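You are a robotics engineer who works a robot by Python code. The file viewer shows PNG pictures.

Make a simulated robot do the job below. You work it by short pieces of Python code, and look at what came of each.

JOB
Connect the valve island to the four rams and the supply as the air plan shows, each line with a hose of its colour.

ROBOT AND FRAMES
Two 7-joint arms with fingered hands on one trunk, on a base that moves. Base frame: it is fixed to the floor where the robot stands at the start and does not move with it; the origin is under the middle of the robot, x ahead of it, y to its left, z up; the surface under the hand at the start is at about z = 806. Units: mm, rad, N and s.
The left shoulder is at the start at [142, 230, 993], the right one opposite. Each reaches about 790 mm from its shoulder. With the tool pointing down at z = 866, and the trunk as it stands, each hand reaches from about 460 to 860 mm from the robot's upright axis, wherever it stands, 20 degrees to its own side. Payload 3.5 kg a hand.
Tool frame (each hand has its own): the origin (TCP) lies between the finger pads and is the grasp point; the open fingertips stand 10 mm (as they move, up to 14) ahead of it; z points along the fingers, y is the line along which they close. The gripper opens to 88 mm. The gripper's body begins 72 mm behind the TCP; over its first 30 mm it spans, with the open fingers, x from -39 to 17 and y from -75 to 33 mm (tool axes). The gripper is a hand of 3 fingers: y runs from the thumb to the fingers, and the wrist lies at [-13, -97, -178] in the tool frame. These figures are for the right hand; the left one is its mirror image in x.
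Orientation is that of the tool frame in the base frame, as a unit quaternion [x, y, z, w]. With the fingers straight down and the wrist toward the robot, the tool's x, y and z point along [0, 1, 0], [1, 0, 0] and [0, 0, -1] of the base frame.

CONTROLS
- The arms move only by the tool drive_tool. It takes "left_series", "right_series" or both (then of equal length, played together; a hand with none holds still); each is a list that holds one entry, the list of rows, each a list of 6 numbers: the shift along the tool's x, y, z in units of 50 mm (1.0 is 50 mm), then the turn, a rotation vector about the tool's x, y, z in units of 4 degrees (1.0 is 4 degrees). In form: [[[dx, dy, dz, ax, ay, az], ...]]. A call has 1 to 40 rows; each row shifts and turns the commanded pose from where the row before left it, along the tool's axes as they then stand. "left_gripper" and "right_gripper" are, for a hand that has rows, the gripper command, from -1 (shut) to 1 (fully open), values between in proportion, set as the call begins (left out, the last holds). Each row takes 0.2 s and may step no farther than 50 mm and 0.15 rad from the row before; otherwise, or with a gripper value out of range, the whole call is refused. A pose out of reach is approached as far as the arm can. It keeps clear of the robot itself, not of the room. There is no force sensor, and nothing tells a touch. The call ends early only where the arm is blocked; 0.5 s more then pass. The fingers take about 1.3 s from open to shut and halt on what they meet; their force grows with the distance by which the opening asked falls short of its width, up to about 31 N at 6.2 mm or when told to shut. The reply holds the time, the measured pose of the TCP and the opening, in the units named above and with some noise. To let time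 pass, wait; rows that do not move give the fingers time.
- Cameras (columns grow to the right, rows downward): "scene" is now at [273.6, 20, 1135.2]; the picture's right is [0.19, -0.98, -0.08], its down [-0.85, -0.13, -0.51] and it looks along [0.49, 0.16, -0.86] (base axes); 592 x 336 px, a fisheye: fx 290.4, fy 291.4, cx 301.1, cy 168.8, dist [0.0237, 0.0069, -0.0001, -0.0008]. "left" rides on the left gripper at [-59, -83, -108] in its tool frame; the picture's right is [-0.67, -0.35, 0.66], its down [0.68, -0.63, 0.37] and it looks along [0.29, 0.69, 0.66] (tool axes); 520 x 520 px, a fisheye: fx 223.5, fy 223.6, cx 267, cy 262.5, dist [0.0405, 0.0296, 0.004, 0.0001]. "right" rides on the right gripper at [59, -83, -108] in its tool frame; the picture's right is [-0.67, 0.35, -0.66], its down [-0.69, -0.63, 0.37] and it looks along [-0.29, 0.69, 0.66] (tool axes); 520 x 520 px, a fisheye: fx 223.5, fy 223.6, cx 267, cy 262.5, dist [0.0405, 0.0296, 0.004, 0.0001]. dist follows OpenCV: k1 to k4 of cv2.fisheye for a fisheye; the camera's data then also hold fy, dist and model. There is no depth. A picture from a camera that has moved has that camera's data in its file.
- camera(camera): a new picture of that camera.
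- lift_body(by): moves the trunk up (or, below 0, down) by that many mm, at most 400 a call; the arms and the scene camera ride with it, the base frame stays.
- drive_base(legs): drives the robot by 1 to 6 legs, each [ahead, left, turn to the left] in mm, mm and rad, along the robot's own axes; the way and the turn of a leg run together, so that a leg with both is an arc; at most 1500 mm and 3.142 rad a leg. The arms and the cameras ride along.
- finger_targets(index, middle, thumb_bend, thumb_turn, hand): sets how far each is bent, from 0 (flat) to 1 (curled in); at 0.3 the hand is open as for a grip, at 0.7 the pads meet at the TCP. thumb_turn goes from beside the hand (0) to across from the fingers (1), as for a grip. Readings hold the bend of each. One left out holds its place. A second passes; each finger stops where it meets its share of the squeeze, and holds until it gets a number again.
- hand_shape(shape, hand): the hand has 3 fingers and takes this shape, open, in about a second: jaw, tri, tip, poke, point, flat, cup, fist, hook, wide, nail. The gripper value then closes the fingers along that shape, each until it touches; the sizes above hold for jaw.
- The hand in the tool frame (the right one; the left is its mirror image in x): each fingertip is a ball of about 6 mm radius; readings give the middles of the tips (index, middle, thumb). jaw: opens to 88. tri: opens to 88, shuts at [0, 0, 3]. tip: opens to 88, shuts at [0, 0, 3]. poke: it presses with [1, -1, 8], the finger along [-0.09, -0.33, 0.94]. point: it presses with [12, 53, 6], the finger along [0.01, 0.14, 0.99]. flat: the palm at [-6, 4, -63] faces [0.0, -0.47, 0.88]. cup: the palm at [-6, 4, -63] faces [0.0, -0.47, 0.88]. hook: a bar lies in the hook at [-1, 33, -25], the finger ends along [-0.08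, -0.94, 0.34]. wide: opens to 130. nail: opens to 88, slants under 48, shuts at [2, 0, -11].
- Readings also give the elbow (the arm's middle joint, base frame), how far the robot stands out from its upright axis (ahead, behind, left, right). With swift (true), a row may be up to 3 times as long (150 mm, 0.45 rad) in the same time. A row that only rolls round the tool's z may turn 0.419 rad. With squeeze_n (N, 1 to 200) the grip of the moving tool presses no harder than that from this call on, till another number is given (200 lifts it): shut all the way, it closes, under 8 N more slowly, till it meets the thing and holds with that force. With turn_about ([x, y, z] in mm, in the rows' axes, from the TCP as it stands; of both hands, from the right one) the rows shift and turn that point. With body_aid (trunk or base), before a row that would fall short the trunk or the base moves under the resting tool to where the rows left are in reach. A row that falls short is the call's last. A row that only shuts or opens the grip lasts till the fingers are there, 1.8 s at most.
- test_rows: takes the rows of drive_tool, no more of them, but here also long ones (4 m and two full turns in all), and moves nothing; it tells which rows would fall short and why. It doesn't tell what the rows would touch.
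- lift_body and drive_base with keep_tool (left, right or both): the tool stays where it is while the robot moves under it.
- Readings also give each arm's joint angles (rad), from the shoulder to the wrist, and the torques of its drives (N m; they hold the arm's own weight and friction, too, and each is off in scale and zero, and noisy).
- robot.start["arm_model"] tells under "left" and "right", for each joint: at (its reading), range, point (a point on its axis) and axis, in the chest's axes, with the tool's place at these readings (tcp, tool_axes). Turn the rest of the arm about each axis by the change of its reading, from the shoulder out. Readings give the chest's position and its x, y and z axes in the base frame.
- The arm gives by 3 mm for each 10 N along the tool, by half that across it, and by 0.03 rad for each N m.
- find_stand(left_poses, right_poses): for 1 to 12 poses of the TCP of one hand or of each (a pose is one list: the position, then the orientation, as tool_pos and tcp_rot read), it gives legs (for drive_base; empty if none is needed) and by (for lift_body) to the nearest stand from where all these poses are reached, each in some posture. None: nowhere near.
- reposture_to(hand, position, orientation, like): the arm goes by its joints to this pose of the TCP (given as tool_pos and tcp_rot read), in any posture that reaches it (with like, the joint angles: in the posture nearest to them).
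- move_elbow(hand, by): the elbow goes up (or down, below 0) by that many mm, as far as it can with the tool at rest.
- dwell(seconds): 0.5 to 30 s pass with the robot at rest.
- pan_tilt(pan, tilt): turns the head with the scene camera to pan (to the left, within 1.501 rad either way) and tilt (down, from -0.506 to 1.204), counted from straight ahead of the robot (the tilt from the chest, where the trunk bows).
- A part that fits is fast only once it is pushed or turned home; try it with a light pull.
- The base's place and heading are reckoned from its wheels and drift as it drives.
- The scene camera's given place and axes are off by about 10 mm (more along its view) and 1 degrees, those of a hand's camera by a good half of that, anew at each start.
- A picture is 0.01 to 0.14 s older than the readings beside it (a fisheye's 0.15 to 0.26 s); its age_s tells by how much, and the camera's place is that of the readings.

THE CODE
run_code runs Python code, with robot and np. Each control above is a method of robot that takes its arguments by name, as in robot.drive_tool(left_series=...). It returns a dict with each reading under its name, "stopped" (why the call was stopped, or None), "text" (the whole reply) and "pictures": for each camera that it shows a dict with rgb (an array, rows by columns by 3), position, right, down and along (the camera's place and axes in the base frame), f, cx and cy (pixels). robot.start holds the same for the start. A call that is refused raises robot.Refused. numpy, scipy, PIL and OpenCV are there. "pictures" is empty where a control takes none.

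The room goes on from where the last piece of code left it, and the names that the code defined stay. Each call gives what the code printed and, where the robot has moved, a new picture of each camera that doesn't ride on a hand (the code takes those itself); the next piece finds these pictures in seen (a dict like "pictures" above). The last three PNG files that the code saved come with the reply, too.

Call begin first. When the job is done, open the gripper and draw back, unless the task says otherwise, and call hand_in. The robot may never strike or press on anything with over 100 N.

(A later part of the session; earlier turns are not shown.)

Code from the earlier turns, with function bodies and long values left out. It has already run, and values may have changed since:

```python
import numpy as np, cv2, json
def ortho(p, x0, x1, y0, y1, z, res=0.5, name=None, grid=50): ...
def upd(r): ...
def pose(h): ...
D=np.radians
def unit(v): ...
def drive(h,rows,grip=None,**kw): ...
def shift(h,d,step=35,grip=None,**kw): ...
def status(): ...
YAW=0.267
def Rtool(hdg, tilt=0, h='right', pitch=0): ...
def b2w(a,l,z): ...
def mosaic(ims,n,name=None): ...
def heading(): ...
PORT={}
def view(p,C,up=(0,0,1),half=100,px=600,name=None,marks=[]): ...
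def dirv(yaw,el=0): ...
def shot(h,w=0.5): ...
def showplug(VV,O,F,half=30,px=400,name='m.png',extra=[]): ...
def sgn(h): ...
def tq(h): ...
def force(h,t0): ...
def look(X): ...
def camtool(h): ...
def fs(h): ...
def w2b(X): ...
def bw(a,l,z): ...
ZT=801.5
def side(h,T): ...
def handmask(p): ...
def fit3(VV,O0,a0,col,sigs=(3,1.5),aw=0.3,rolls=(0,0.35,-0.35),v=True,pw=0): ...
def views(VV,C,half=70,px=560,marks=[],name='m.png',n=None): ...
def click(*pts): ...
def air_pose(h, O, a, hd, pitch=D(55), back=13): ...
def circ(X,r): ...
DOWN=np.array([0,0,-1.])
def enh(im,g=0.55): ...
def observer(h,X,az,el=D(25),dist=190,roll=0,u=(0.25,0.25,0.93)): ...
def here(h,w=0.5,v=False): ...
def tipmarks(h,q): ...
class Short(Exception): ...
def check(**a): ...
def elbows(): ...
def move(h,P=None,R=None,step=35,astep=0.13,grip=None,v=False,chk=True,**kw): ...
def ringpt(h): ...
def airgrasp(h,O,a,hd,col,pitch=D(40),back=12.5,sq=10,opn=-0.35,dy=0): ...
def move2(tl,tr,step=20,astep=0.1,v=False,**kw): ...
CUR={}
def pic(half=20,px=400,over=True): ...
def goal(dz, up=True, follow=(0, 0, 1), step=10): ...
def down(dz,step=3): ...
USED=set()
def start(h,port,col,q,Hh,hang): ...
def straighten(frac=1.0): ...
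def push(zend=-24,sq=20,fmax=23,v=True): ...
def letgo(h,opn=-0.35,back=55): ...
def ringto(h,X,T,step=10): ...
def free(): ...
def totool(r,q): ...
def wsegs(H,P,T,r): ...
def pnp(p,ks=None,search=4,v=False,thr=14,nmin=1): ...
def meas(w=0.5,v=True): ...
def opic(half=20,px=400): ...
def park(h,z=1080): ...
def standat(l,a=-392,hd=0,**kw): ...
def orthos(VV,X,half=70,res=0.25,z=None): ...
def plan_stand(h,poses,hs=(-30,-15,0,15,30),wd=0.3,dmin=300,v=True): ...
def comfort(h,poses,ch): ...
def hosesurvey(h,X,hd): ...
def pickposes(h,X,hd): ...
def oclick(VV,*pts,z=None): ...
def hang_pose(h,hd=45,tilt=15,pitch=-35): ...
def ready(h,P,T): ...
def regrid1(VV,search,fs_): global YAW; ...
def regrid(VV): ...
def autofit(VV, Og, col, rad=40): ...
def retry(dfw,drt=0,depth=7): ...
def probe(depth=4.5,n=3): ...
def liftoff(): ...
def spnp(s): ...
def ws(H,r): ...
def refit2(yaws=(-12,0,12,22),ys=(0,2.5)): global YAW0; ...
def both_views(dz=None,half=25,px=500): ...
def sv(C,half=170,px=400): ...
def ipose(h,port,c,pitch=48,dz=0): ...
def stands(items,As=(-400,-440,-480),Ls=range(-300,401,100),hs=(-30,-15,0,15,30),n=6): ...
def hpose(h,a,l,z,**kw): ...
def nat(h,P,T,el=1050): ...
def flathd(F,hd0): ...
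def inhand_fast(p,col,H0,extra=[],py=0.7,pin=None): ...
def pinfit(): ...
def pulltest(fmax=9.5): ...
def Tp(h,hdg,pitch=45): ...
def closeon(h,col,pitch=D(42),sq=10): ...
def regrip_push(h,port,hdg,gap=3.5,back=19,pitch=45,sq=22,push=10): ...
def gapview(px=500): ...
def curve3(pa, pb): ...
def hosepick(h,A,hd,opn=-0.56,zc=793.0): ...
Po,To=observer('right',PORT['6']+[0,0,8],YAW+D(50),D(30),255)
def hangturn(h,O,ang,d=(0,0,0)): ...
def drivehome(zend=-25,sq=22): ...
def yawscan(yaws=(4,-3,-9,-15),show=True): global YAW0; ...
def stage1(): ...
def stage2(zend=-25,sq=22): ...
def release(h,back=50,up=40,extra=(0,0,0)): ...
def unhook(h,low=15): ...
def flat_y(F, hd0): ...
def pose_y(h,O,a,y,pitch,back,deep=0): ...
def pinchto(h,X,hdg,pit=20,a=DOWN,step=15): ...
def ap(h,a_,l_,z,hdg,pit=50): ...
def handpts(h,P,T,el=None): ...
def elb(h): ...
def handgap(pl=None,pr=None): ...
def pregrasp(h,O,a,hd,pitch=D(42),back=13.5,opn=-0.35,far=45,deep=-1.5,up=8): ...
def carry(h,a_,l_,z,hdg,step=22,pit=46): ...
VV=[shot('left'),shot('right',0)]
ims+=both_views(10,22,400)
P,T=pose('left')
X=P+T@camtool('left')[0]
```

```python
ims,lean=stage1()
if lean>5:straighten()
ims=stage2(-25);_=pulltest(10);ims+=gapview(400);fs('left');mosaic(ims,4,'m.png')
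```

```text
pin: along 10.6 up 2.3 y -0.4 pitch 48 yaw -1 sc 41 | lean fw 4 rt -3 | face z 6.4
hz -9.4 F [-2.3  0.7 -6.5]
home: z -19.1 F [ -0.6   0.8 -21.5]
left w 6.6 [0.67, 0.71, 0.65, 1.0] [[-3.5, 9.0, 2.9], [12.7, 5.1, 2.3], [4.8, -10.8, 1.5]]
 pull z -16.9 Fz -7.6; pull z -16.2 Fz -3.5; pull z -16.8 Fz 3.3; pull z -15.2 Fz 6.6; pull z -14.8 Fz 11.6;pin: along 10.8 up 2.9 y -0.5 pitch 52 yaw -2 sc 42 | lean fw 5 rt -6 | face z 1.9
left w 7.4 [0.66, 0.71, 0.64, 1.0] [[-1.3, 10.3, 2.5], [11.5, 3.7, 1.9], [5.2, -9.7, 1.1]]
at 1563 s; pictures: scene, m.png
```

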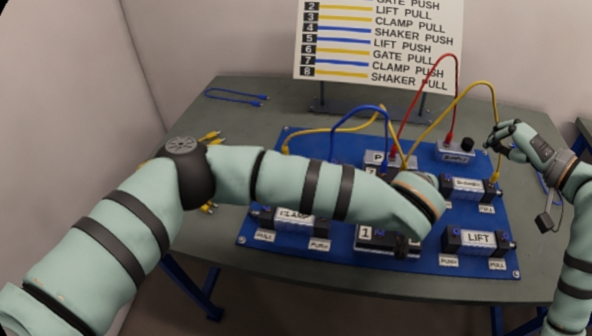

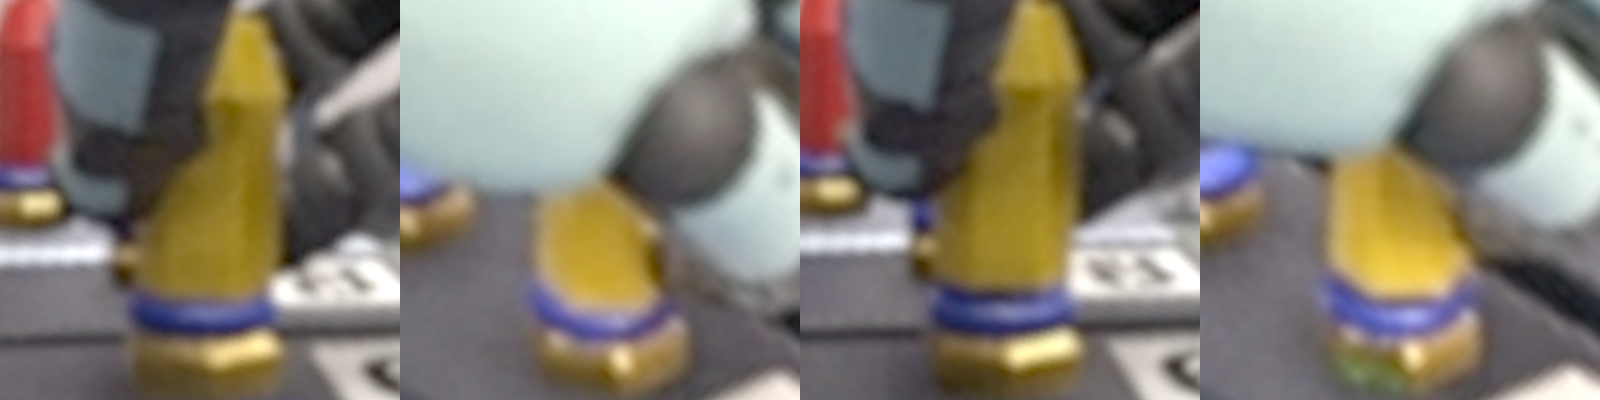

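```python
shift('left',[0,0,-5]);print(force('left',CUR['t0']));shift('left',[0,0,2])
release('left',back=50,up=30,extra=30*dirv(YAW+np.pi));USED.add('6')
r=pnp(shot('right'));ims=[enh(view(r,PORT[k]+[0,0,10],half=22,px=400),0.6) for k in('6','8')]
P,T=pose('right');move('right',P-90*dirv(YAW+D(60))+[0,0,50],T)
P,T=pose('left');move('left',bw(-40,-40,960),T)
move('left',bw(-60,120,1000),Tp('left',-70,55))
move('left',bw(-20,300,1030),Tp('left',-70,60))
q=shot('left');r=shot('right',0)
ims+=[enh(view(k,bw(110,30,980),half=170,px=400),0.7) for k in(q,r)]
mosaic(ims,4,'m.png');status()
```

```text
[-2.1  4.3 -3.3]
LOW ELBOW right [225.7, -329.5, 856.0]
LOW ELBOW right [222.5, -330.6, 854.8]
LOW ELBOW right [224.3, -401.5, 883.8]
LOW ELBOW right [228.7, -402.0, 883.8]
LOW ELBOW right [222.9, -403.0, 883.3]
LOW ELBOW right [222.9, -403.0, 883.3]
clock 1577.4; robot x, y, heading [-84.6, -56.0, 0.273]; chest position [-55.0, -50.7, 1103.4]; trunk travel left (down, up) [-183.0, 272.0]; stands out [554.0, 253.0, 539.0, 483.0]; 
left [287.6, 315.5, 1030.1] [0.92, 0.292, 0.249, -0.078] w 29.6 q [0.721, 0.932, 0.204, 2.288, 2.032, -2.108, 0.204] el [19.5, 450.5, 964.9]
right [511.1, -188.8, 1051.5] [0.249, 0.882, 0.346, 0.203] w 0.1 q [0.529, 0.641, 0.454, 2.073, 1.703, -1.377, -0.105] el [222.9, -403.0, 883.3]
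at 1577 s; pictures: scene, m.png
```

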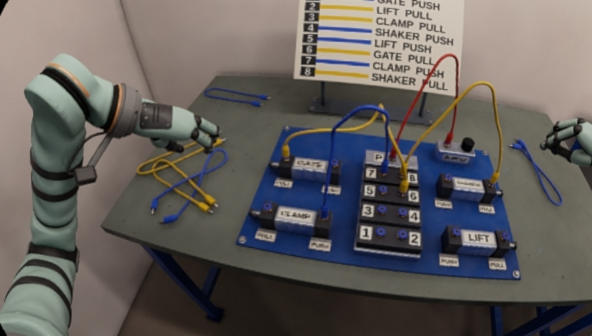

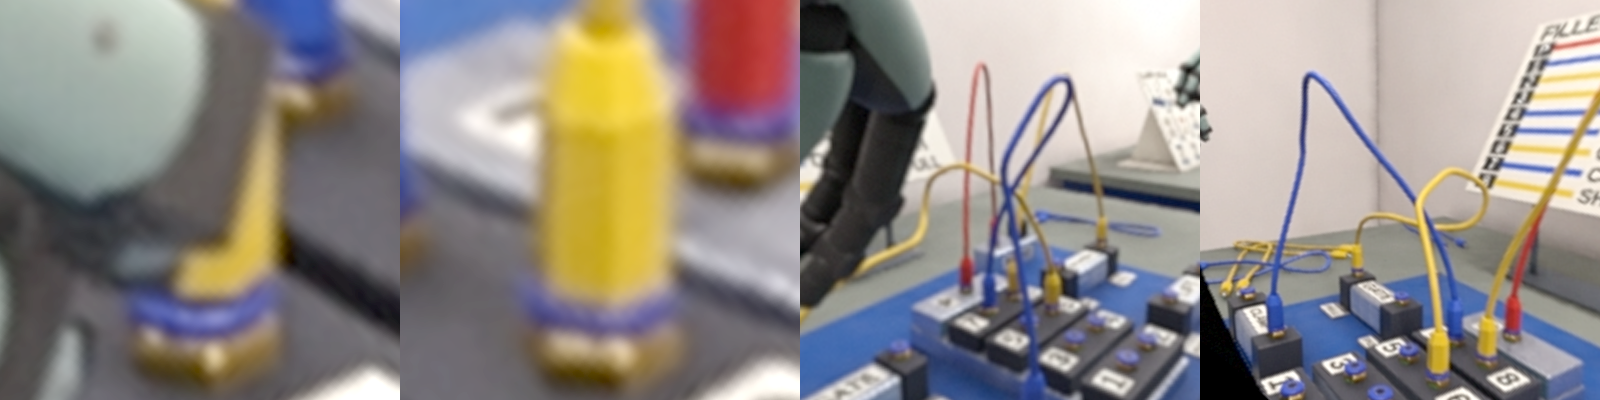

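```python
move('right',bw(150,-400,1020),Rtool(YAW+D(10),0,'right',D(-12)))
r=shot('right');a_=ortho(r,580,900,-520,-200,ZT+3,0.5);mosaic([enh(a_,0.8)],1,'m.png');status()
```

```text
clock 1581.8; robot x, y, heading [-84.6, -56.0, 0.273]; chest position [-54.5, -50.8, 1105.5]; trunk travel left (down, up) [-183.0, 272.0]; stands out [659.0, 253.0, 539.0, 542.0]; 
left [287.8, 315.3, 1030.0] [0.92, 0.293, 0.248, -0.078] w 29.6 q [0.719, 0.932, 0.206, 2.29, 2.032, -2.107, 0.204] el [19.7, 451.0, 965.5]
right [639.0, -312.6, 1020.6] [0.528, 0.843, 0.087, 0.052] w 0.1 q [0.897, 0.99, 0.157, 1.421, 1.524, -1.716, 0.408] el [298.5, -431.0, 1006.7]
at 1582 s; pictures: scene, m.png
```

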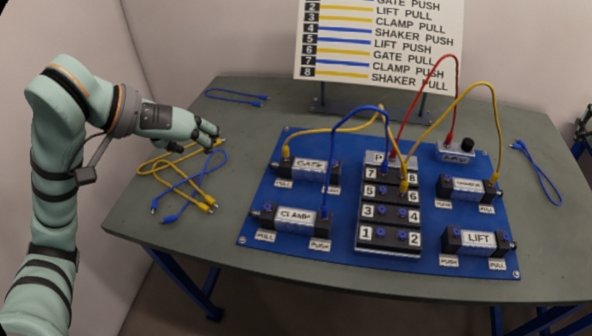

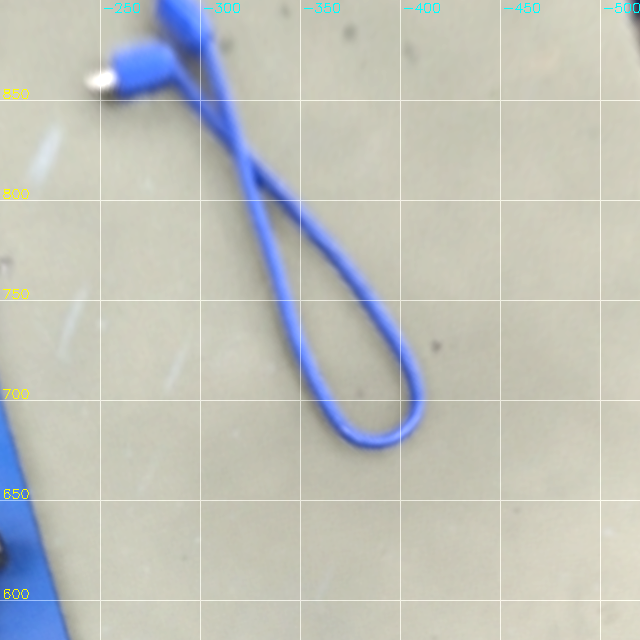

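```python
A=np.array([681,-395,ZT+3]);hd=D(27)
C=stands([('right',pickposes('right',A,hd)+[(np.array([800,-330,1100.]),Rtool(hd+0.2,D(8),'right',D(-15)))])],As=(-420,-480,-540),Ls=(-400,-300,-200),hs=(-15,0,15),n=4)
Po,To=observer('right',PORT['4']+[0,0,8],YAW+D(48),D(30),255)
C=stands([('left',[ipose('left','SS',178),ap('left',110,-146,945,-62)]),('left',[ipose('left','4',178)]),('right',[hpose('right',110,-130,1190,hd=15),hpose('right',100,-200,1105,hd=15)]),('right',[(Po,To)])],As=(-470,-520,-570),Ls=(-300,-200,-100),hs=(-15,0,15),n=4)
```

```text
(np.float64(0.04752255331269377), -420, -200, 15, [0.0])
(np.float64(0.0684586290310234), -420, -400, 15, [0.02])
(np.float64(0.08630565878211387), -420, -300, 15, [0.04])
(np.float64(0.1795167170237313), -420, -300, 0, [0.18])
(np.float64(0.12945605100564778), -570, -200, 0, [0.1, 0.0, 0.03, 0.0])
(np.float64(0.2672572352363807), -520, -200, 0, [0.0, 0.16, 0.0, 0.1])
(np.float64(0.29831304406170617), -520, -300, 15, [0.07, 0.0, 0.01, 0.18])
(np.float64(0.36764535458027015), -520, -100, 0, [0.04, 0.05, 0.01, 0.27])
at 1582 s; pictures: none, as the robot has not moved
```

```python
nat('left',b2w(470,290,1160),Rtool(heading()-0.7,D(15),'left',D(-15)),1100)
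standat(-250,a=-425,hd=15)
look(A)
ready('right',np.array([A[0],A[1],ZT+150]),Rtool(hd,0,'right',D(-10)))
VV=hosesurvey('right',A,hd)
orthos(VV,A+[20,10,0]);status()
```

```text
nat err 0.0001 [ 0.9  1.4  0.   1.8  2.5 -1.6  0.5]
left like [0.93, 1.44, 0.02, 1.76, 2.51, -1.65, 0.5] got [0.965, 1.665, -0.216, 1.775, 2.632, -1.395, 0.278] [ 290.   349.5 1159.8]
base [42.9, -329.7, 0.534] want [44.1, -321.54, 0.53]
LOW ELBOW right [437.2, -614.4, 916.8]
LOW ELBOW right [400.7, -634.1, 894.8]
clock 1595.3; robot x, y, heading [42.8, -329.5, 0.534]; chest position [69.3, -310.4, 1108.4]; trunk travel left (down, up) [-187.0, 267.0]; stands out [584.0, 254.0, 585.0, 534.0]; 
left [302.4, 165.1, 1159.8] [0.763, 0.62, -0.016, 0.182] w 29.6 q [0.963, 1.665, -0.215, 1.777, 2.628, -1.391, 0.276] el [-75.9, 211.0, 1163.5]
right [717.6, -379.6, 856.9] [0.482, 0.833, 0.208, -0.176] w 0.1 q [0.353, 0.768, 0.281, 1.655, 1.559, -1.318, 0.499] el [400.7, -634.1, 894.8]
at 1595 s; pictures: scene, m.png
```

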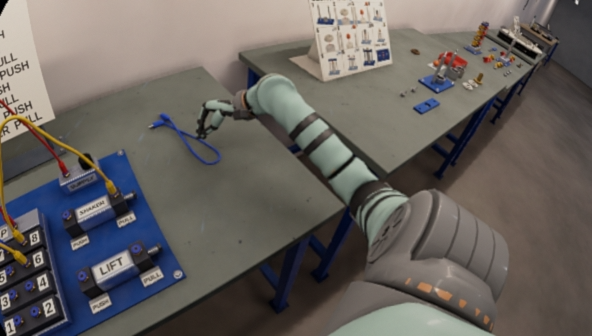

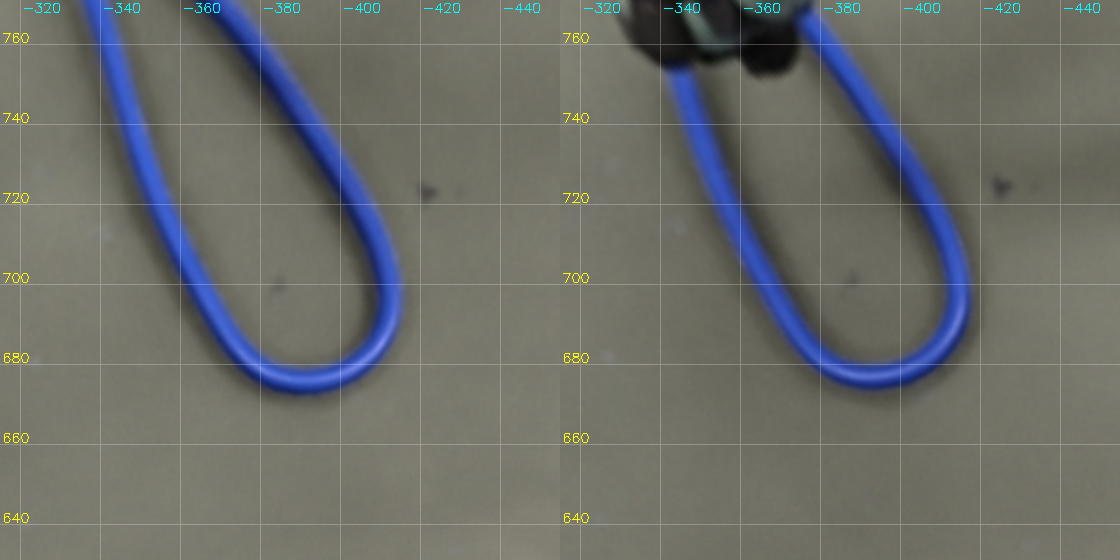

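```python
A=oclick(VV,(678.5,-400),(679.5,-402));A[2]=ZT+3
P,T=pose('right');move('right',P+[0,0,25],T)
upd(robot.move_elbow(hand='right',by=110));status()
ims=hosepick('right',A,D(26));mosaic([enh(i,0.7) for i in ims],3,'m.png');status()
```

```text
oclick [ 681.1 -401.2  799.6] [0.5 0.5]
LOW ELBOW right [411.2, -637.7, 901.9]
clock 1599.0; robot x, y, heading [42.8, -329.4, 0.534]; chest position [70.5, -310.9, 1109.4]; trunk travel left (down, up) [-187.0, 267.0]; stands out [585.0, 254.0, 585.0, 588.0]; 
left [302.3, 165.0, 1159.8] [0.763, 0.62, -0.016, 0.182] w 29.6 q [0.963, 1.665, -0.215, 1.777, 2.628, -1.391, 0.276] el [-75.9, 211.0, 1163.5]
right [717.7, -377.9, 880.8] [0.483, 0.832, 0.208, -0.176] w 0.1 q [0.33, 1.276, -0.138, 1.679, 1.756, -0.775, 0.503] el [430.5, -705.1, 1013.3]
down [  0.1   0.2 794. ] F [-1.6 -0.8 -2.6]
right w 1.1 [0.75, 0.95, 0.5, 1.0] [[2.6, 5.0, -9.6], [-6.4, -3.6, -41.7], [1.7, -9.9, -11.2]]
right w 0.2 [0.75, 1.0, 0.5, 1.0] [[2.6, 5.0, -9.6], [-7.3, -2.1, -49.2], [1.7, -9.9, -11.2]]
clock 1608.7; robot x, y, heading [42.8, -329.5, 0.534]; chest position [71.3, -310.6, 1107.8]; trunk travel left (down, up) [-187.0, 267.0]; stands out [552.0, 254.0, 585.0, 595.0]; 
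left [301.6, 163.8, 1160.3] [0.763, 0.62, -0.016, 0.182] w 29.6 q [0.963, 1.665, -0.215, 1.777, 2.628, -1.391, 0.276] el [-75.9, 211.0, 1163.5]
right [682.1, -404.2, 824.2] [0.528, 0.849, 0.0, 0.002] w 0.2 q [0.44, 1.365, -0.412, 1.934, 1.185, -1.155, 1.114] el [443.2, -700.2, 1039.2]
at 1609 s; pictures: scene, m.png
```

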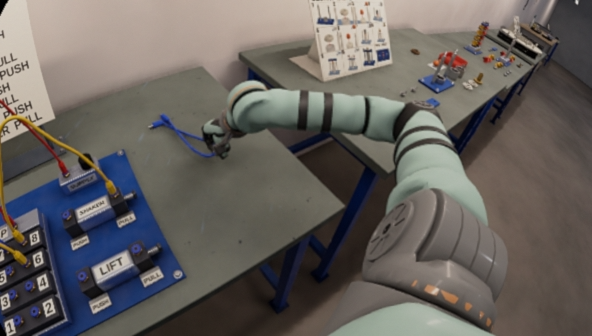

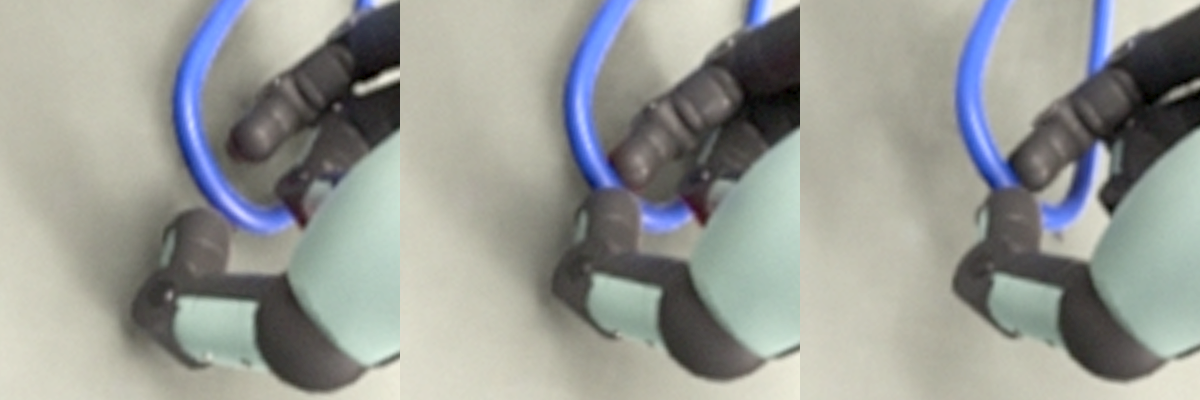

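```python
def arclift(h,A,hd,end_hd=None,dist=(35,80,110),zs=(930,1020,1100)):
    for i,(d,z) in enumerate(zip(dist,zs)):
        f=(i+1)/3;T=Rtool(hd,D(12*f),h,D(-28*f));ringto(h,np.array([A[0],A[1],z])+d*dirv(hd),T,step=12)
    fs(h)
arclift('right',A,D(26))
ringto('right',bw(180,-450,1195),hang_pose('right',15),step=14)
r=shot('right',1.5);P,T=pose('right')
ims=[enh(view(r,P+[0,0,-130],half=150,px=500),0.7)];mosaic(ims,1,'m.png');status()
```

```text
right w 0.1 [0.75, 1.0, 0.5, 1.0] [[2.6, 5.0, -9.6], [-7.3, -2.1, -49.2], [1.5, -9.0, -11.0]]
clock 1619.2; robot x, y, heading [42.8, -329.5, 0.534]; chest position [67.4, -310.4, 1110.1]; trunk travel left (down, up) [-187.0, 267.0]; stands out [568.0, 254.0, 585.0, 596.0]; 
left [302.0, 164.0, 1160.0] [0.763, 0.62, -0.016, 0.182] w 29.6 q [0.958, 1.663, -0.215, 1.777, 2.625, -1.388, 0.272] el [-77.0, 209.6, 1164.8]
right [690.3, -343.7, 1183.7] [0.435, 0.841, 0.319, 0.037] w 0.1 q [0.595, 1.625, 0.136, 1.97, 1.573, -0.979, 0.997] el [440.4, -711.3, 1137.7]
at 1619 s; pictures: scene, m.png
```

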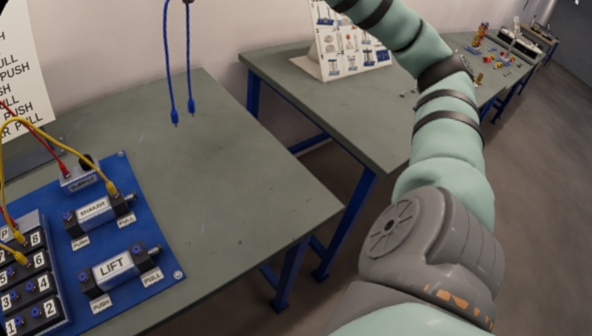

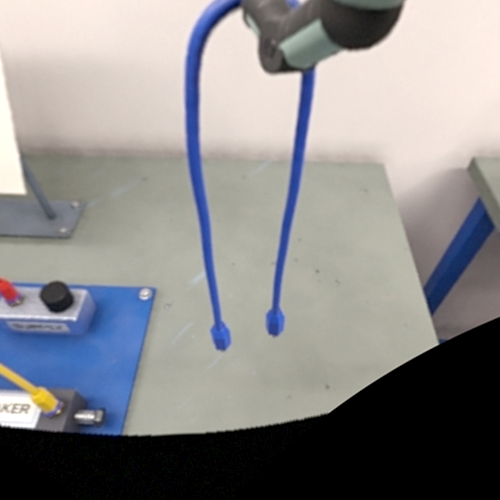

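```python
ringto('right',bw(120,-450,1195),hang_pose('right',50),step=14)
standat(-200,a=-555,hd=0)
print(w2b(ringpt('right')),w2b(pose('left')[0]))
look(bw(60,-60,930))
ringto('right',bw(10,-200,1195),hang_pose('right',50),step=18)
ringto('right',bw(55,-75,1192),hang_pose('right',50),step=14)
Og=bw(40,-60,935);hd=YAW+D(-65)
P,T=air_pose('left',Og,DOWN,hd,D(45))
ready('left',bw(-110,80,1080),Tp('left',-70,50))
move('left',P+130*side('left',T)+[0,0,30]+30*dirv(YAW+2),T)
upd(robot.dwell(seconds=3))
def airlook(h,O,hd,specs=((60,55,15,15),(25,55,15,-20)),pitch=D(45)):
    VV=[]
    for ds,dy,dz,rot in specs:
        P,T=air_pose(h,O,[0,0,-1],hd-sgn(h)*D(rot),pitch);P=P+ds*side(h,T)+dy*unit(T[:,1]*[1,1,0])+[0,0,dz]
        g=handgap(**{('pl' if h=='left' else 'pr'):(P,T)})[0]
        if g<8:raise Short('hands too near %d'%g)
        move(h,P,T,step=30);q=shot(h);q['mask']=handmask(q);VV.append(q)
    return VV
VV=airlook('left',Og,hd,specs=((70,35,20,-15),(60,45,20,15)))
regrid(VV);VV=[pnp(k) for k in VV]
ims=views(VV,Og,half=70,px=600,name=None);mosaic([enh(i,0.7) for i in ims],2,'m.png');status()
```

```text
base [-94.4, -304.7, 0.277] want [-94.54, -308.17, 0.27]
[ -73.5 -524.2    0. ] [-81.6  97.3   0. ]
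regrid [-2.1  1.1  0.6] 12 res 0.31
regrid [-0.   0.1 -0.1] 11 res 0.19
clock 1644.9; robot x, y, heading [-94.2, -304.8, 0.277]; chest position [-60.9, -295.9, 1104.4]; trunk travel left (down, up) [-183.0, 272.0]; stands out [639.0, 246.0, 342.0, 322.0]; 
left [444.2, -90.3, 969.5] [0.818, 0.429, 0.338, -0.178] w 29.5 q [1.075, 0.356, -0.565, 1.957, 0.871, -2.089, 0.485] el [153.3, 54.6, 936.3]
right [463.6, -12.7, 1179.4] [0.161, 0.933, 0.318, -0.058] w 0.0 q [1.693, 0.464, -0.675, 1.257, 1.625, -0.976, 0.45] el [353.2, -436.0, 1124.4]
at 1645 s; pictures: scene, m.png
```

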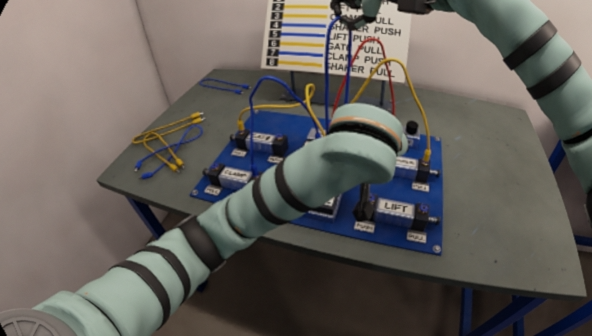

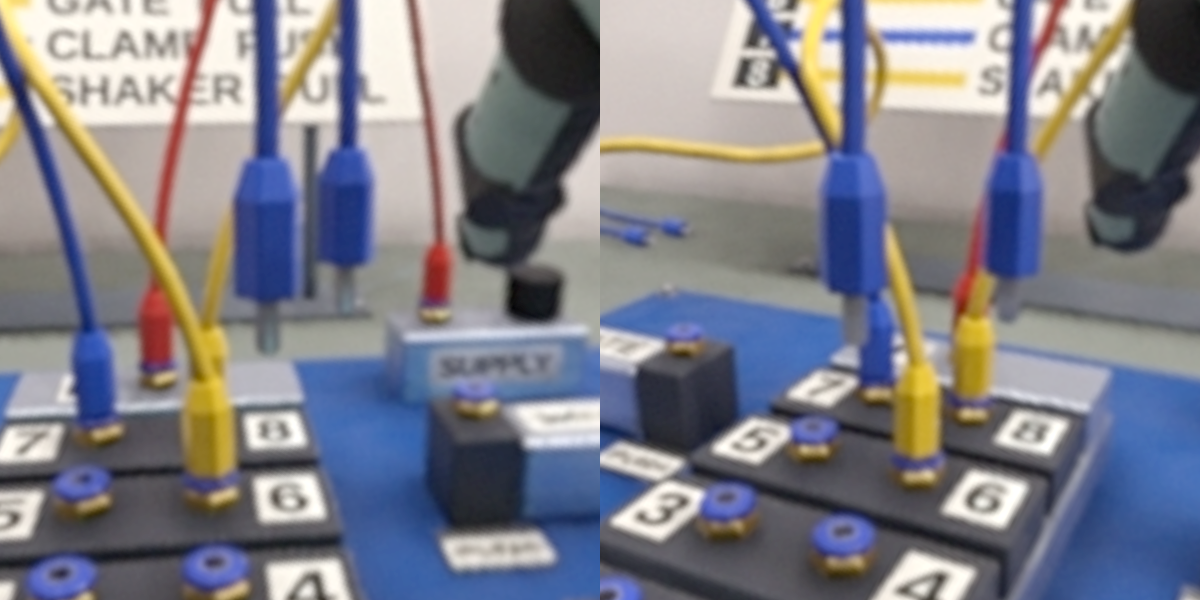

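```python
O=click((267,295),(853,289));O2=click((346,263),(1011,274));print(w2b(O),w2b(O2))
O,F=fit3(VV,O,DOWN,'bb',sigs=(1.5,),aw=1.0);print(w2b(O));hd=flathd(F,YAW+D(-62))
ims=[enh(i,0.7) for i in showplug(VV,O,F,name=None,px=500,half=25)];mosaic(ims,2,'m.png')
upd(robot.move_elbow(hand='left',by=110));status()
```

```text
click [431.9  -8.1 938.7] [0. 0.]
click [476.8 -21.4 934.5] [0.1 0.1]
[ 34.3 -53.5   0. ] [ 73.9 -78.4   0. ]
fit3 [431.7  -8.2 939.7] a [-0.0, 0.01, -1.0] score 33.6
[ 34.  -53.6   0. ]
flat heading -44
clock 1646.0; robot x, y, heading [-94.2, -304.8, 0.277]; chest position [-59.8, -294.3, 1102.6]; trunk travel left (down, up) [-183.0, 272.0]; stands out [639.0, 246.0, 399.0, 322.0]; 
left [443.9, -90.2, 969.4] [0.818, 0.429, 0.34, -0.179] w 29.5 q [1.403, 0.702, -0.998, 1.976, 1.075, -1.864, 0.843] el [167.8, 117.8, 1047.4]
right [463.5, -12.7, 1179.4] [0.161, 0.933, 0.318, -0.058] w 0.0 q [1.696, 0.466, -0.674, 1.258, 1.625, -0.977, 0.454] el [355.3, -433.9, 1121.1]
at 1646 s; pictures: scene, m.png
```

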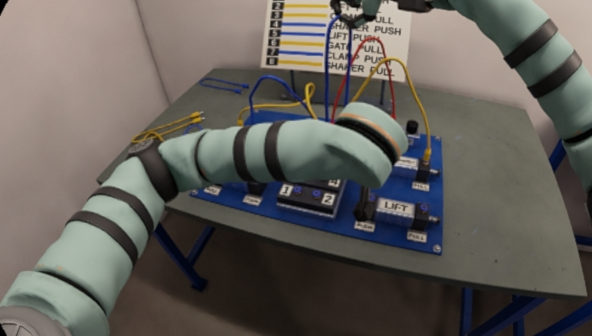

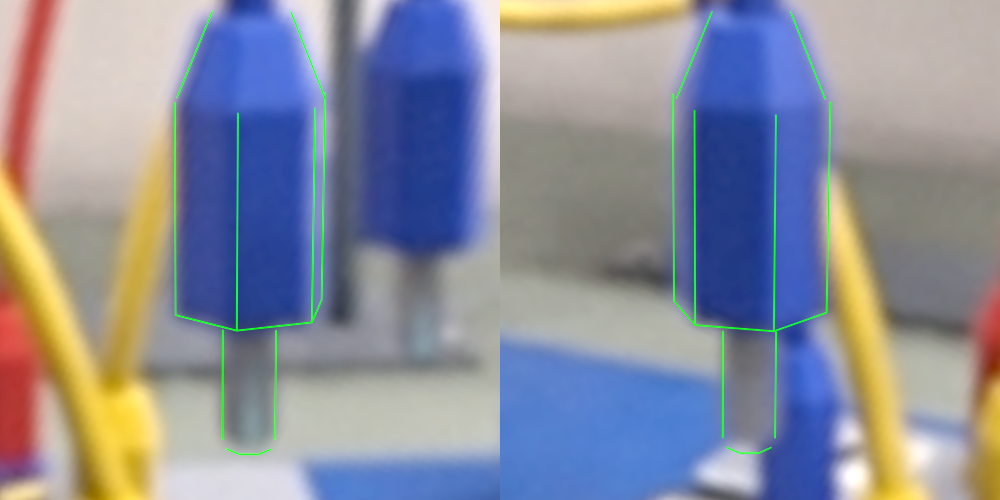

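```python
P,T=air_pose('left',O,DOWN,YAW+D(-85),D(42));move('left',P+75*side('left',T)+[0,0,15]+15*unit(T[:,1]*[1,1,0]),T)
ims=[pregrasp('left',O,F[0],YAW+D(-102),pitch=D(40),back=14.5)]
mosaic(ims,1,'m.png');status()
```

```text
hand gap [156, 134]
grasp err [-0.3  0.   0.5] n 5
clock 1652.8; robot x, y, heading [-94.2, -304.8, 0.277]; chest position [-60.8, -294.7, 1103.9]; trunk travel left (down, up) [-183.0, 272.0]; stands out [639.0, 246.0, 540.0, 321.0]; 
left [427.2, -8.9, 956.9] [0.906, 0.027, 0.422, -0.021] w 27.9 q [1.203, 1.239, -0.953, 1.922, 1.74, -0.651, -1.04] el [44.1, 224.5, 1084.9]
right [462.6, -12.2, 1179.4] [0.161, 0.933, 0.318, -0.058] w 0.0 q [1.693, 0.464, -0.674, 1.257, 1.625, -0.976, 0.45] el [354.6, -435.4, 1121.5]
at 1653 s; pictures: scene, m.png
```

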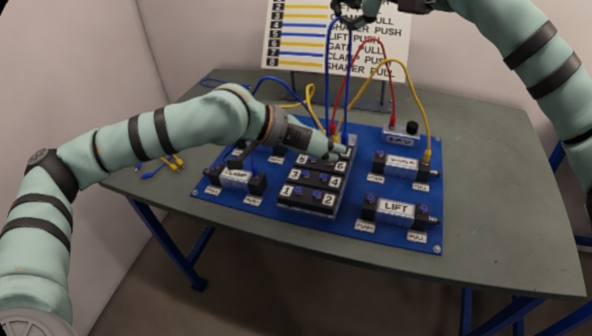

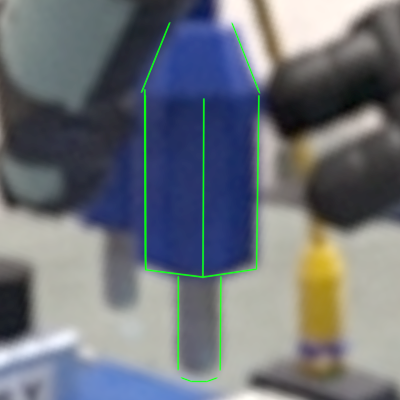

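```python
q,Hh=closeon('left','bb',pitch=D(40));YAW0=Hh['x'][4]/15*0.5+D(-2)
start('left','4','bb',q,Hh,'right')
shift('right',[0,0,-5])
meas(0.0)
goal(18,follow=(0.3,0.3,1),step=15);meas()
R_=yawscan((6,0,-6,-12))
```

```text
left w 7.5 [0.67, 0.67, 0.65, 1.0] [[-7.1, 7.4, 3.8], [7.0, 9.2, 3.4], [0.1, -13.0, 3.1]]
inhand along 10.8 up -1.4 y 0.1 pitch 50.8 yaw -2.6 roll -49 score 25.8 tip [-18.3  -3.   23.6] w 7.5
t1655 n5 along 11.4 up -1.3 pitch 53 yaw -3 sc 23 | lean fw 9 rt -10 | tip fw -1.7 rt 15.6 z 66.5
t1659 n5 along 11.2 up -1.3 pitch 58 yaw -3 sc 19 | lean fw 4 rt -3 | tip fw 1.1 rt -0.8 z 17.9
yaw 6 pitch 68 up -0.8 y -0.3 sc 17.8 | lean fw 17 rt -3 | tip fw 6.4 rt -0.4 z 19.2
yaw -0 pitch 61 up -1.2 y -0.1 sc 18.8 | lean fw 8 rt -3 | tip fw 2.8 rt -0.6 z 18.1
yaw -6 pitch 55 up -1.2 y -0.0 sc 18.9 | lean fw -1 rt -3 | tip fw -1.0 rt -0.6 z 17.8
yaw -11 pitch 49 up -1.1 y -0.0 sc 18.4 | lean fw -8 rt -4 | tip fw -4.4 rt -0.8 z 17.8
at 1659 s; pictures: scene, m.png
```

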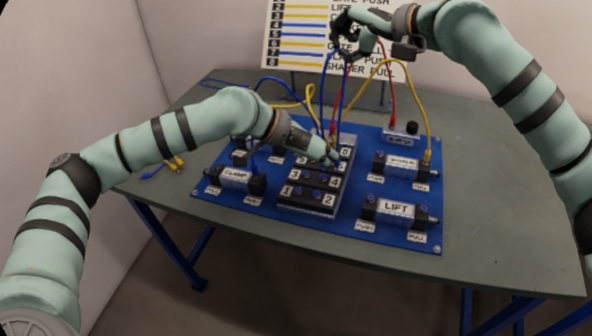

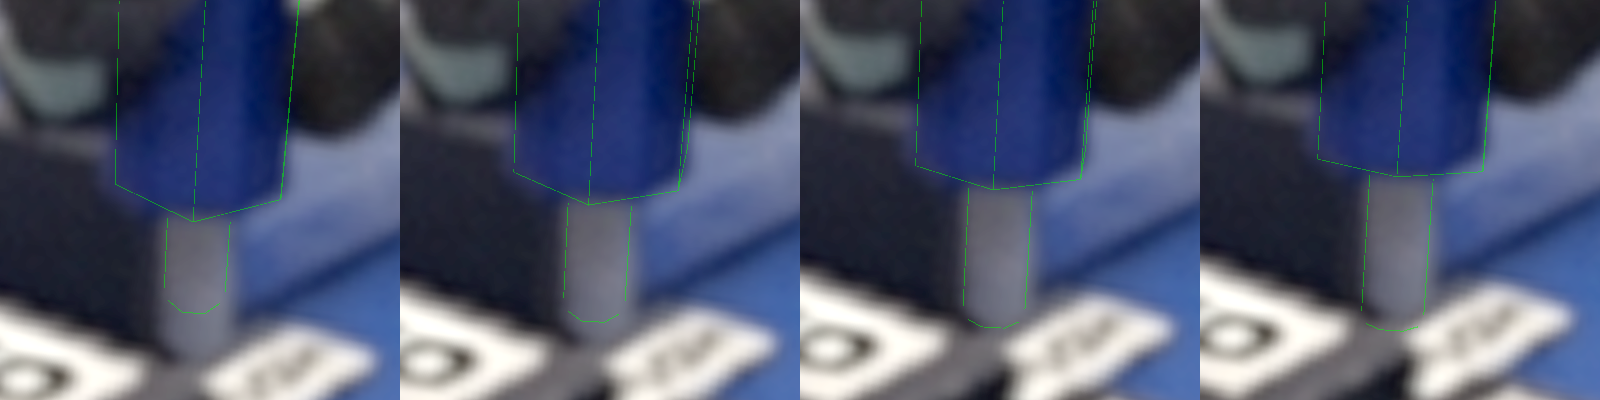

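```python
YAW0=D(-6);CUR['H']=R_[2];CUR['far']=False
goal(4);meas();ims=probe(n=1)
pinfit();mosaic(ims,3,'m.png')
```

```text
t1660 n4 along 11.2 up -1.0 pitch 56 yaw -6 sc 16 | lean fw 1 rt -1 | tip fw 0.0 rt -0.9 z 3.9
t1662 n4 along 11.3 up -0.8 pitch 62 yaw -6 sc 20 | lean fw 6 rt -5 | tip fw 2.6 rt -1.7 z -3.3
probe: hand z -4.5 F [ 3.2 -1.4 -3.5]
pin: along 11.1 up -0.2 y -0.2 pitch 58 yaw -6 sc 20 | lean fw 2 rt -3 | face z 11.6
at 1662 s; pictures: scene, m.png
```

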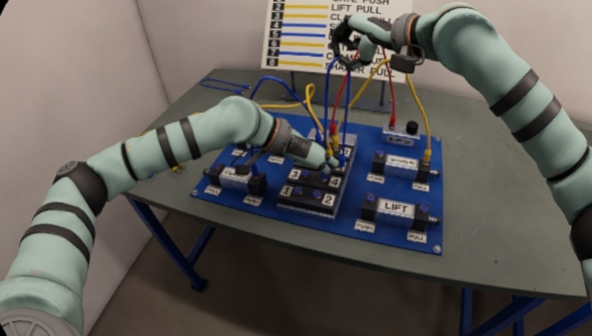

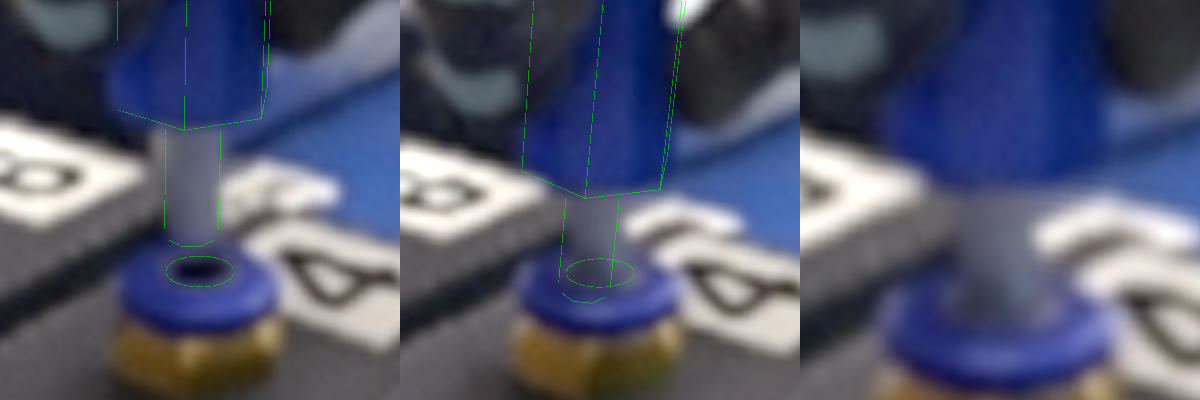

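```python
ims,lean=stage1();mosaic(ims,2,'m.png')
```

```text
pin: along 10.0 up -0.1 y 0.3 pitch 61 yaw -6 sc 19 | lean fw 5 rt -4 | face z 7.7
hz -9.4 F [ 1.9 -1.3 -8. ]
at 1665 s; pictures: scene, m.png
```

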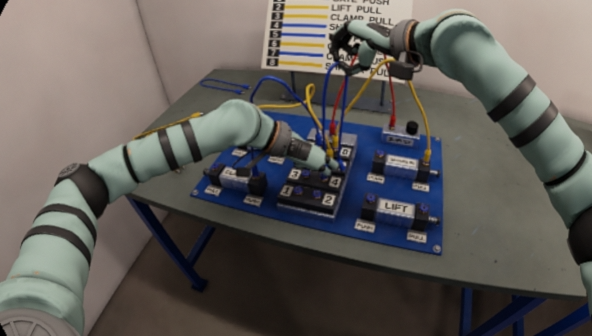

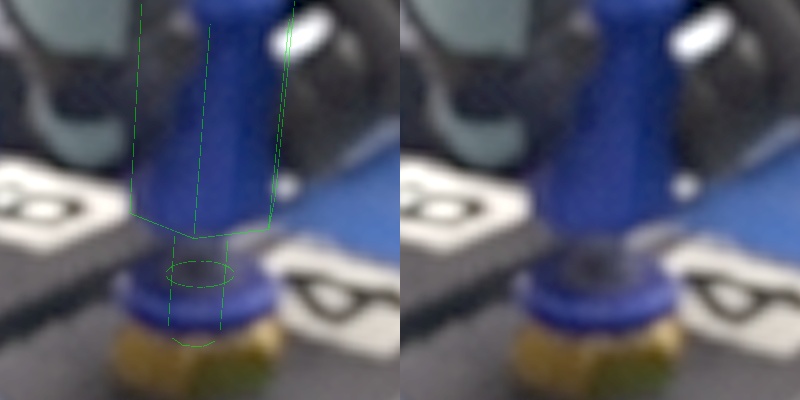

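```python
straighten(0.7)
ims=stage2(-25);_=pulltest(10);ims+=gapview(400);fs('left');mosaic(ims,2,'m.png')
```

```text
home: z -19.9 F [  7.3  -5.7 -19.4]
left w 4.7 [0.68, 0.72, 0.66, 1.0] [[-10.9, 5.2, 3.2], [10.3, 3.0, 0.3], [5.8, -6.6, 0.5]]
 pull z -18.8 Fz -8.7; pull z -18.3 Fz -3.4; pull z -15.9 Fz 0.3; pull z -15.3 Fz 1.0; pull z -14.8 Fz 5.9; pull z -14.0 Fz 10.6;pin: along 15.5 up 0.7 y 0.1 pitch 65 yaw -7 sc 21 | lean fw 3 rt -5 | face z -3.2
left w 0.0 [0.62, 0.73, 0.7, 1.0] [[-11.6, 6.7, 4.7], [7.8, -2.2, 0.6], [2.2, -7.4, 1.8]]
at 1674 s; pictures: scene, m.png
```

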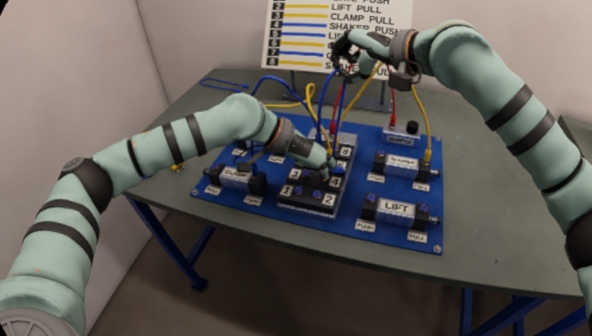

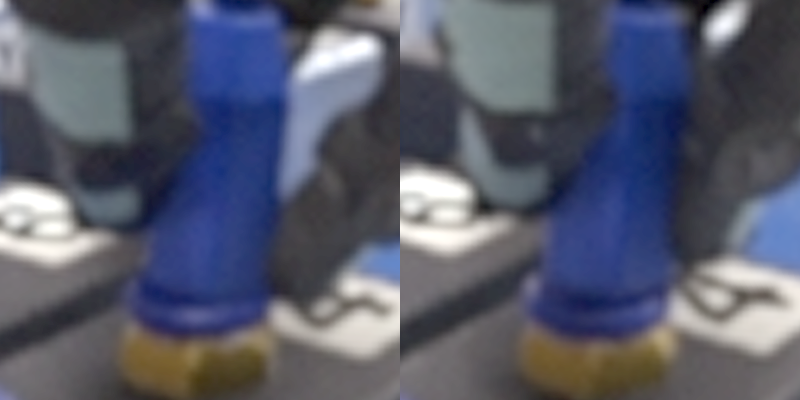

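```python
shift('left',[0,0,-3])
release('left',back=45,up=30,extra=20*dirv(YAW+np.pi));USED.add('4')
print(w2b(ringpt('right')),ringpt('right')[2])
move('left',bw(-45,-70,935),Tp('left',-70),step=20)
ringto('right',bw(70,-85,1106),pose('right')[1],step=8)
ringto('right',bw(93,-103,1100),pose('right')[1],step=8)
upd(robot.dwell(seconds=7));Og=bw(110,-117,845)
VV=airlook('left',Og,YAW+D(-58),specs=((80,30,45,-12),(70,35,45,15)));VV=[pnp(k) for k in VV]
ims=views(VV,Og+[0,0,10],half=55,px=600,name=None);mosaic([enh(i,0.65) for i in ims],2,'m.png');status()
```

```text
[ 62.2 -73.2   0. ] 1101.1465335955804
clock 1692.2; robot x, y, heading [-94.2, -304.8, 0.277]; chest position [-59.3, -294.6, 1102.4]; trunk travel left (down, up) [-183.0, 272.0]; stands out [676.0, 246.0, 318.0, 336.0]; 
left [519.6, -128.6, 904.7] [0.789, 0.481, 0.326, -0.201] w 32.5 q [1.433, 0.408, -1.101, 1.492, 0.84, -1.698, 0.826] el [206.6, 40.3, 1026.7]
right [504.6, -29.9, 1087.7] [0.162, 0.932, 0.318, -0.057] w 0.0 q [1.51, 0.447, -0.658, 1.211, 1.641, -0.874, 0.188] el [353.1, -446.3, 1061.1]
at 1692 s; pictures: scene, m.png
```

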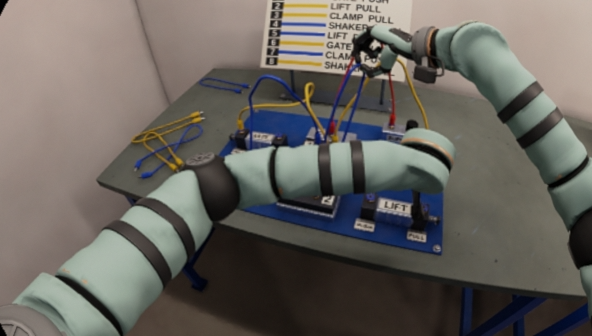

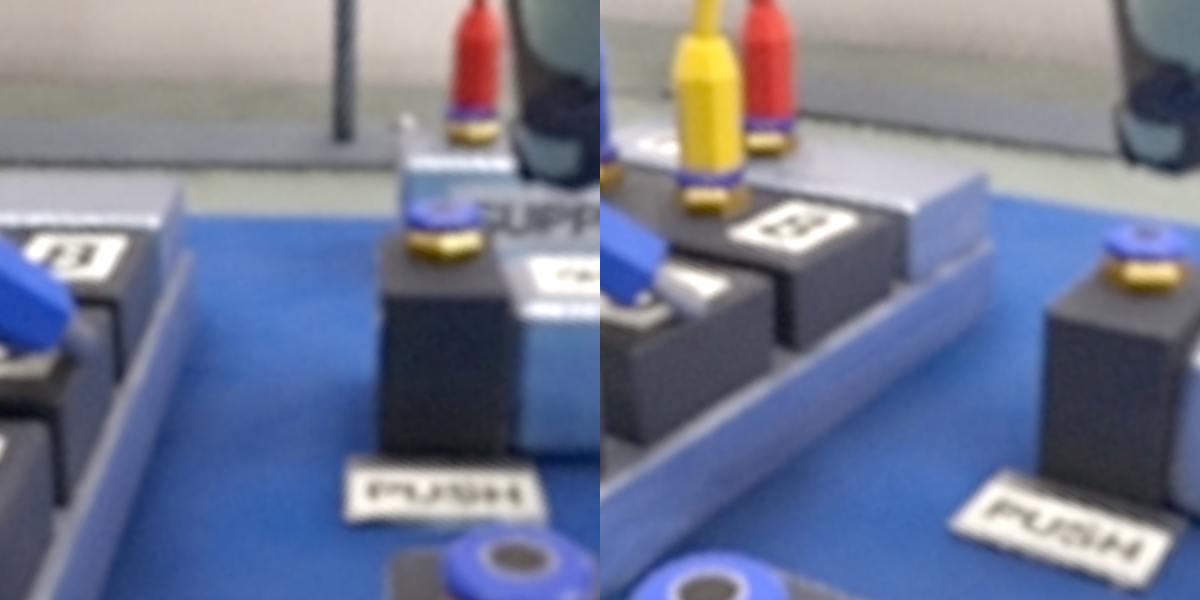

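```python
def slideup(h,dz,fmax=6.5,sq=2,stepz=4):
    drive(h,[[0]*6],-1,squeeze_n=sq);shift(h,[0,0,1.5]);t0=tq(h);z0=pose(h)[0][2];P0,T0=pose(h)
    for i in range(int(dz/stepz)):
        move(h,P0+[0,0,stepz*(i+1)],T0,step=2,chk=False);F_=force(h,t0);print('z %.0f Fz %.1f'%(pose(h)[0][2]-z0,F_[2]),end='; ')
        if F_[2]>fmax:shift(h,[0,0,-6]);break
    fs(h)
r0=shot('right',0);P,T=pose('right');ims=[enh(view(r0,P+T@[2,-3,-11],half=35,px=400),0.6)]
slideup('right',32)
r=shot('right');P,T=pose('right');q=shot('left',0)
ims+=[enh(view(r,P+T@[2,-3,-11],half=35,px=400),0.6),enh(view(q,bw(75,-65,885),half=70,px=400),0.6)]
mosaic(ims,3,'m.png')
```

```text
z 2 Fz 0.2; z 9 Fz 1.1; z 14 Fz -0.1; z 14 Fz -0.3; z 20 Fz 0.2; z 25 Fz -0.3; z 29 Fz -0.4; z 30 Fz -1.1; right w 0.0 [0.76, 0.96, 0.52, 1.0] [[2.6, 3.8, -11.5], [-7.2, -3.7, -42.9], [1.8, -7.2, -11.9]]
at 1701 s; pictures: scene, m.png
```

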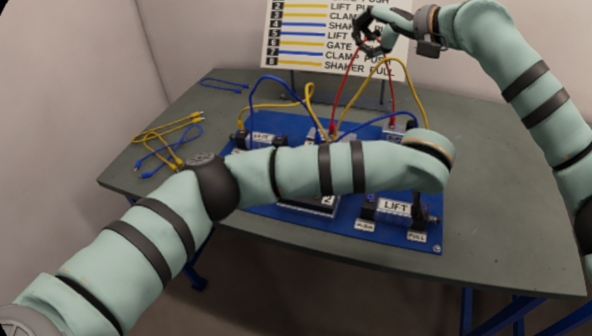

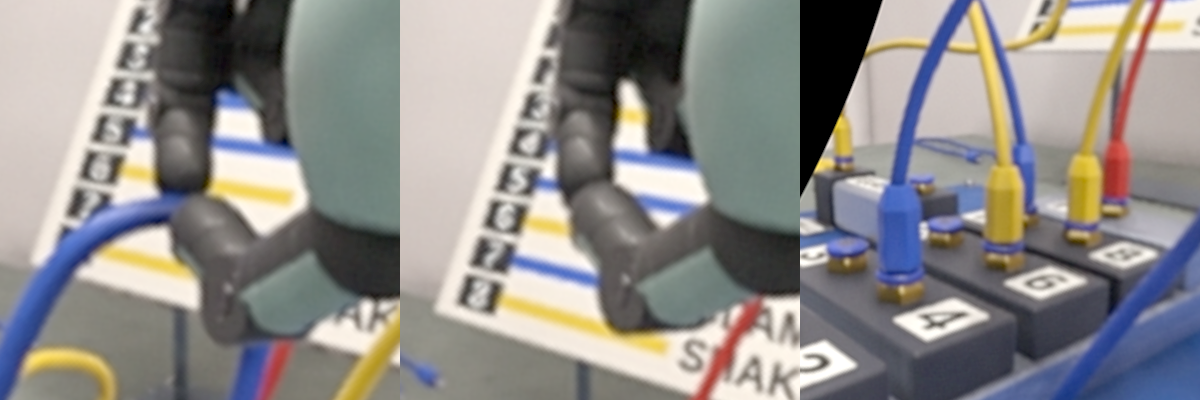

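```python
q=shot('left');r=shot('right',0)
ims=[enh(view(q,bw(90,-130,890),half=170,px=700),0.6),enh(view(r,bw(90,-130,890),half=150,px=700),0.6)]
mosaic(ims,2,'m.png');print(w2b(pose('left')[0]))
```

```text
[  86.3 -193.1    0. ]
at 1702 s; pictures: scene, m.png
```

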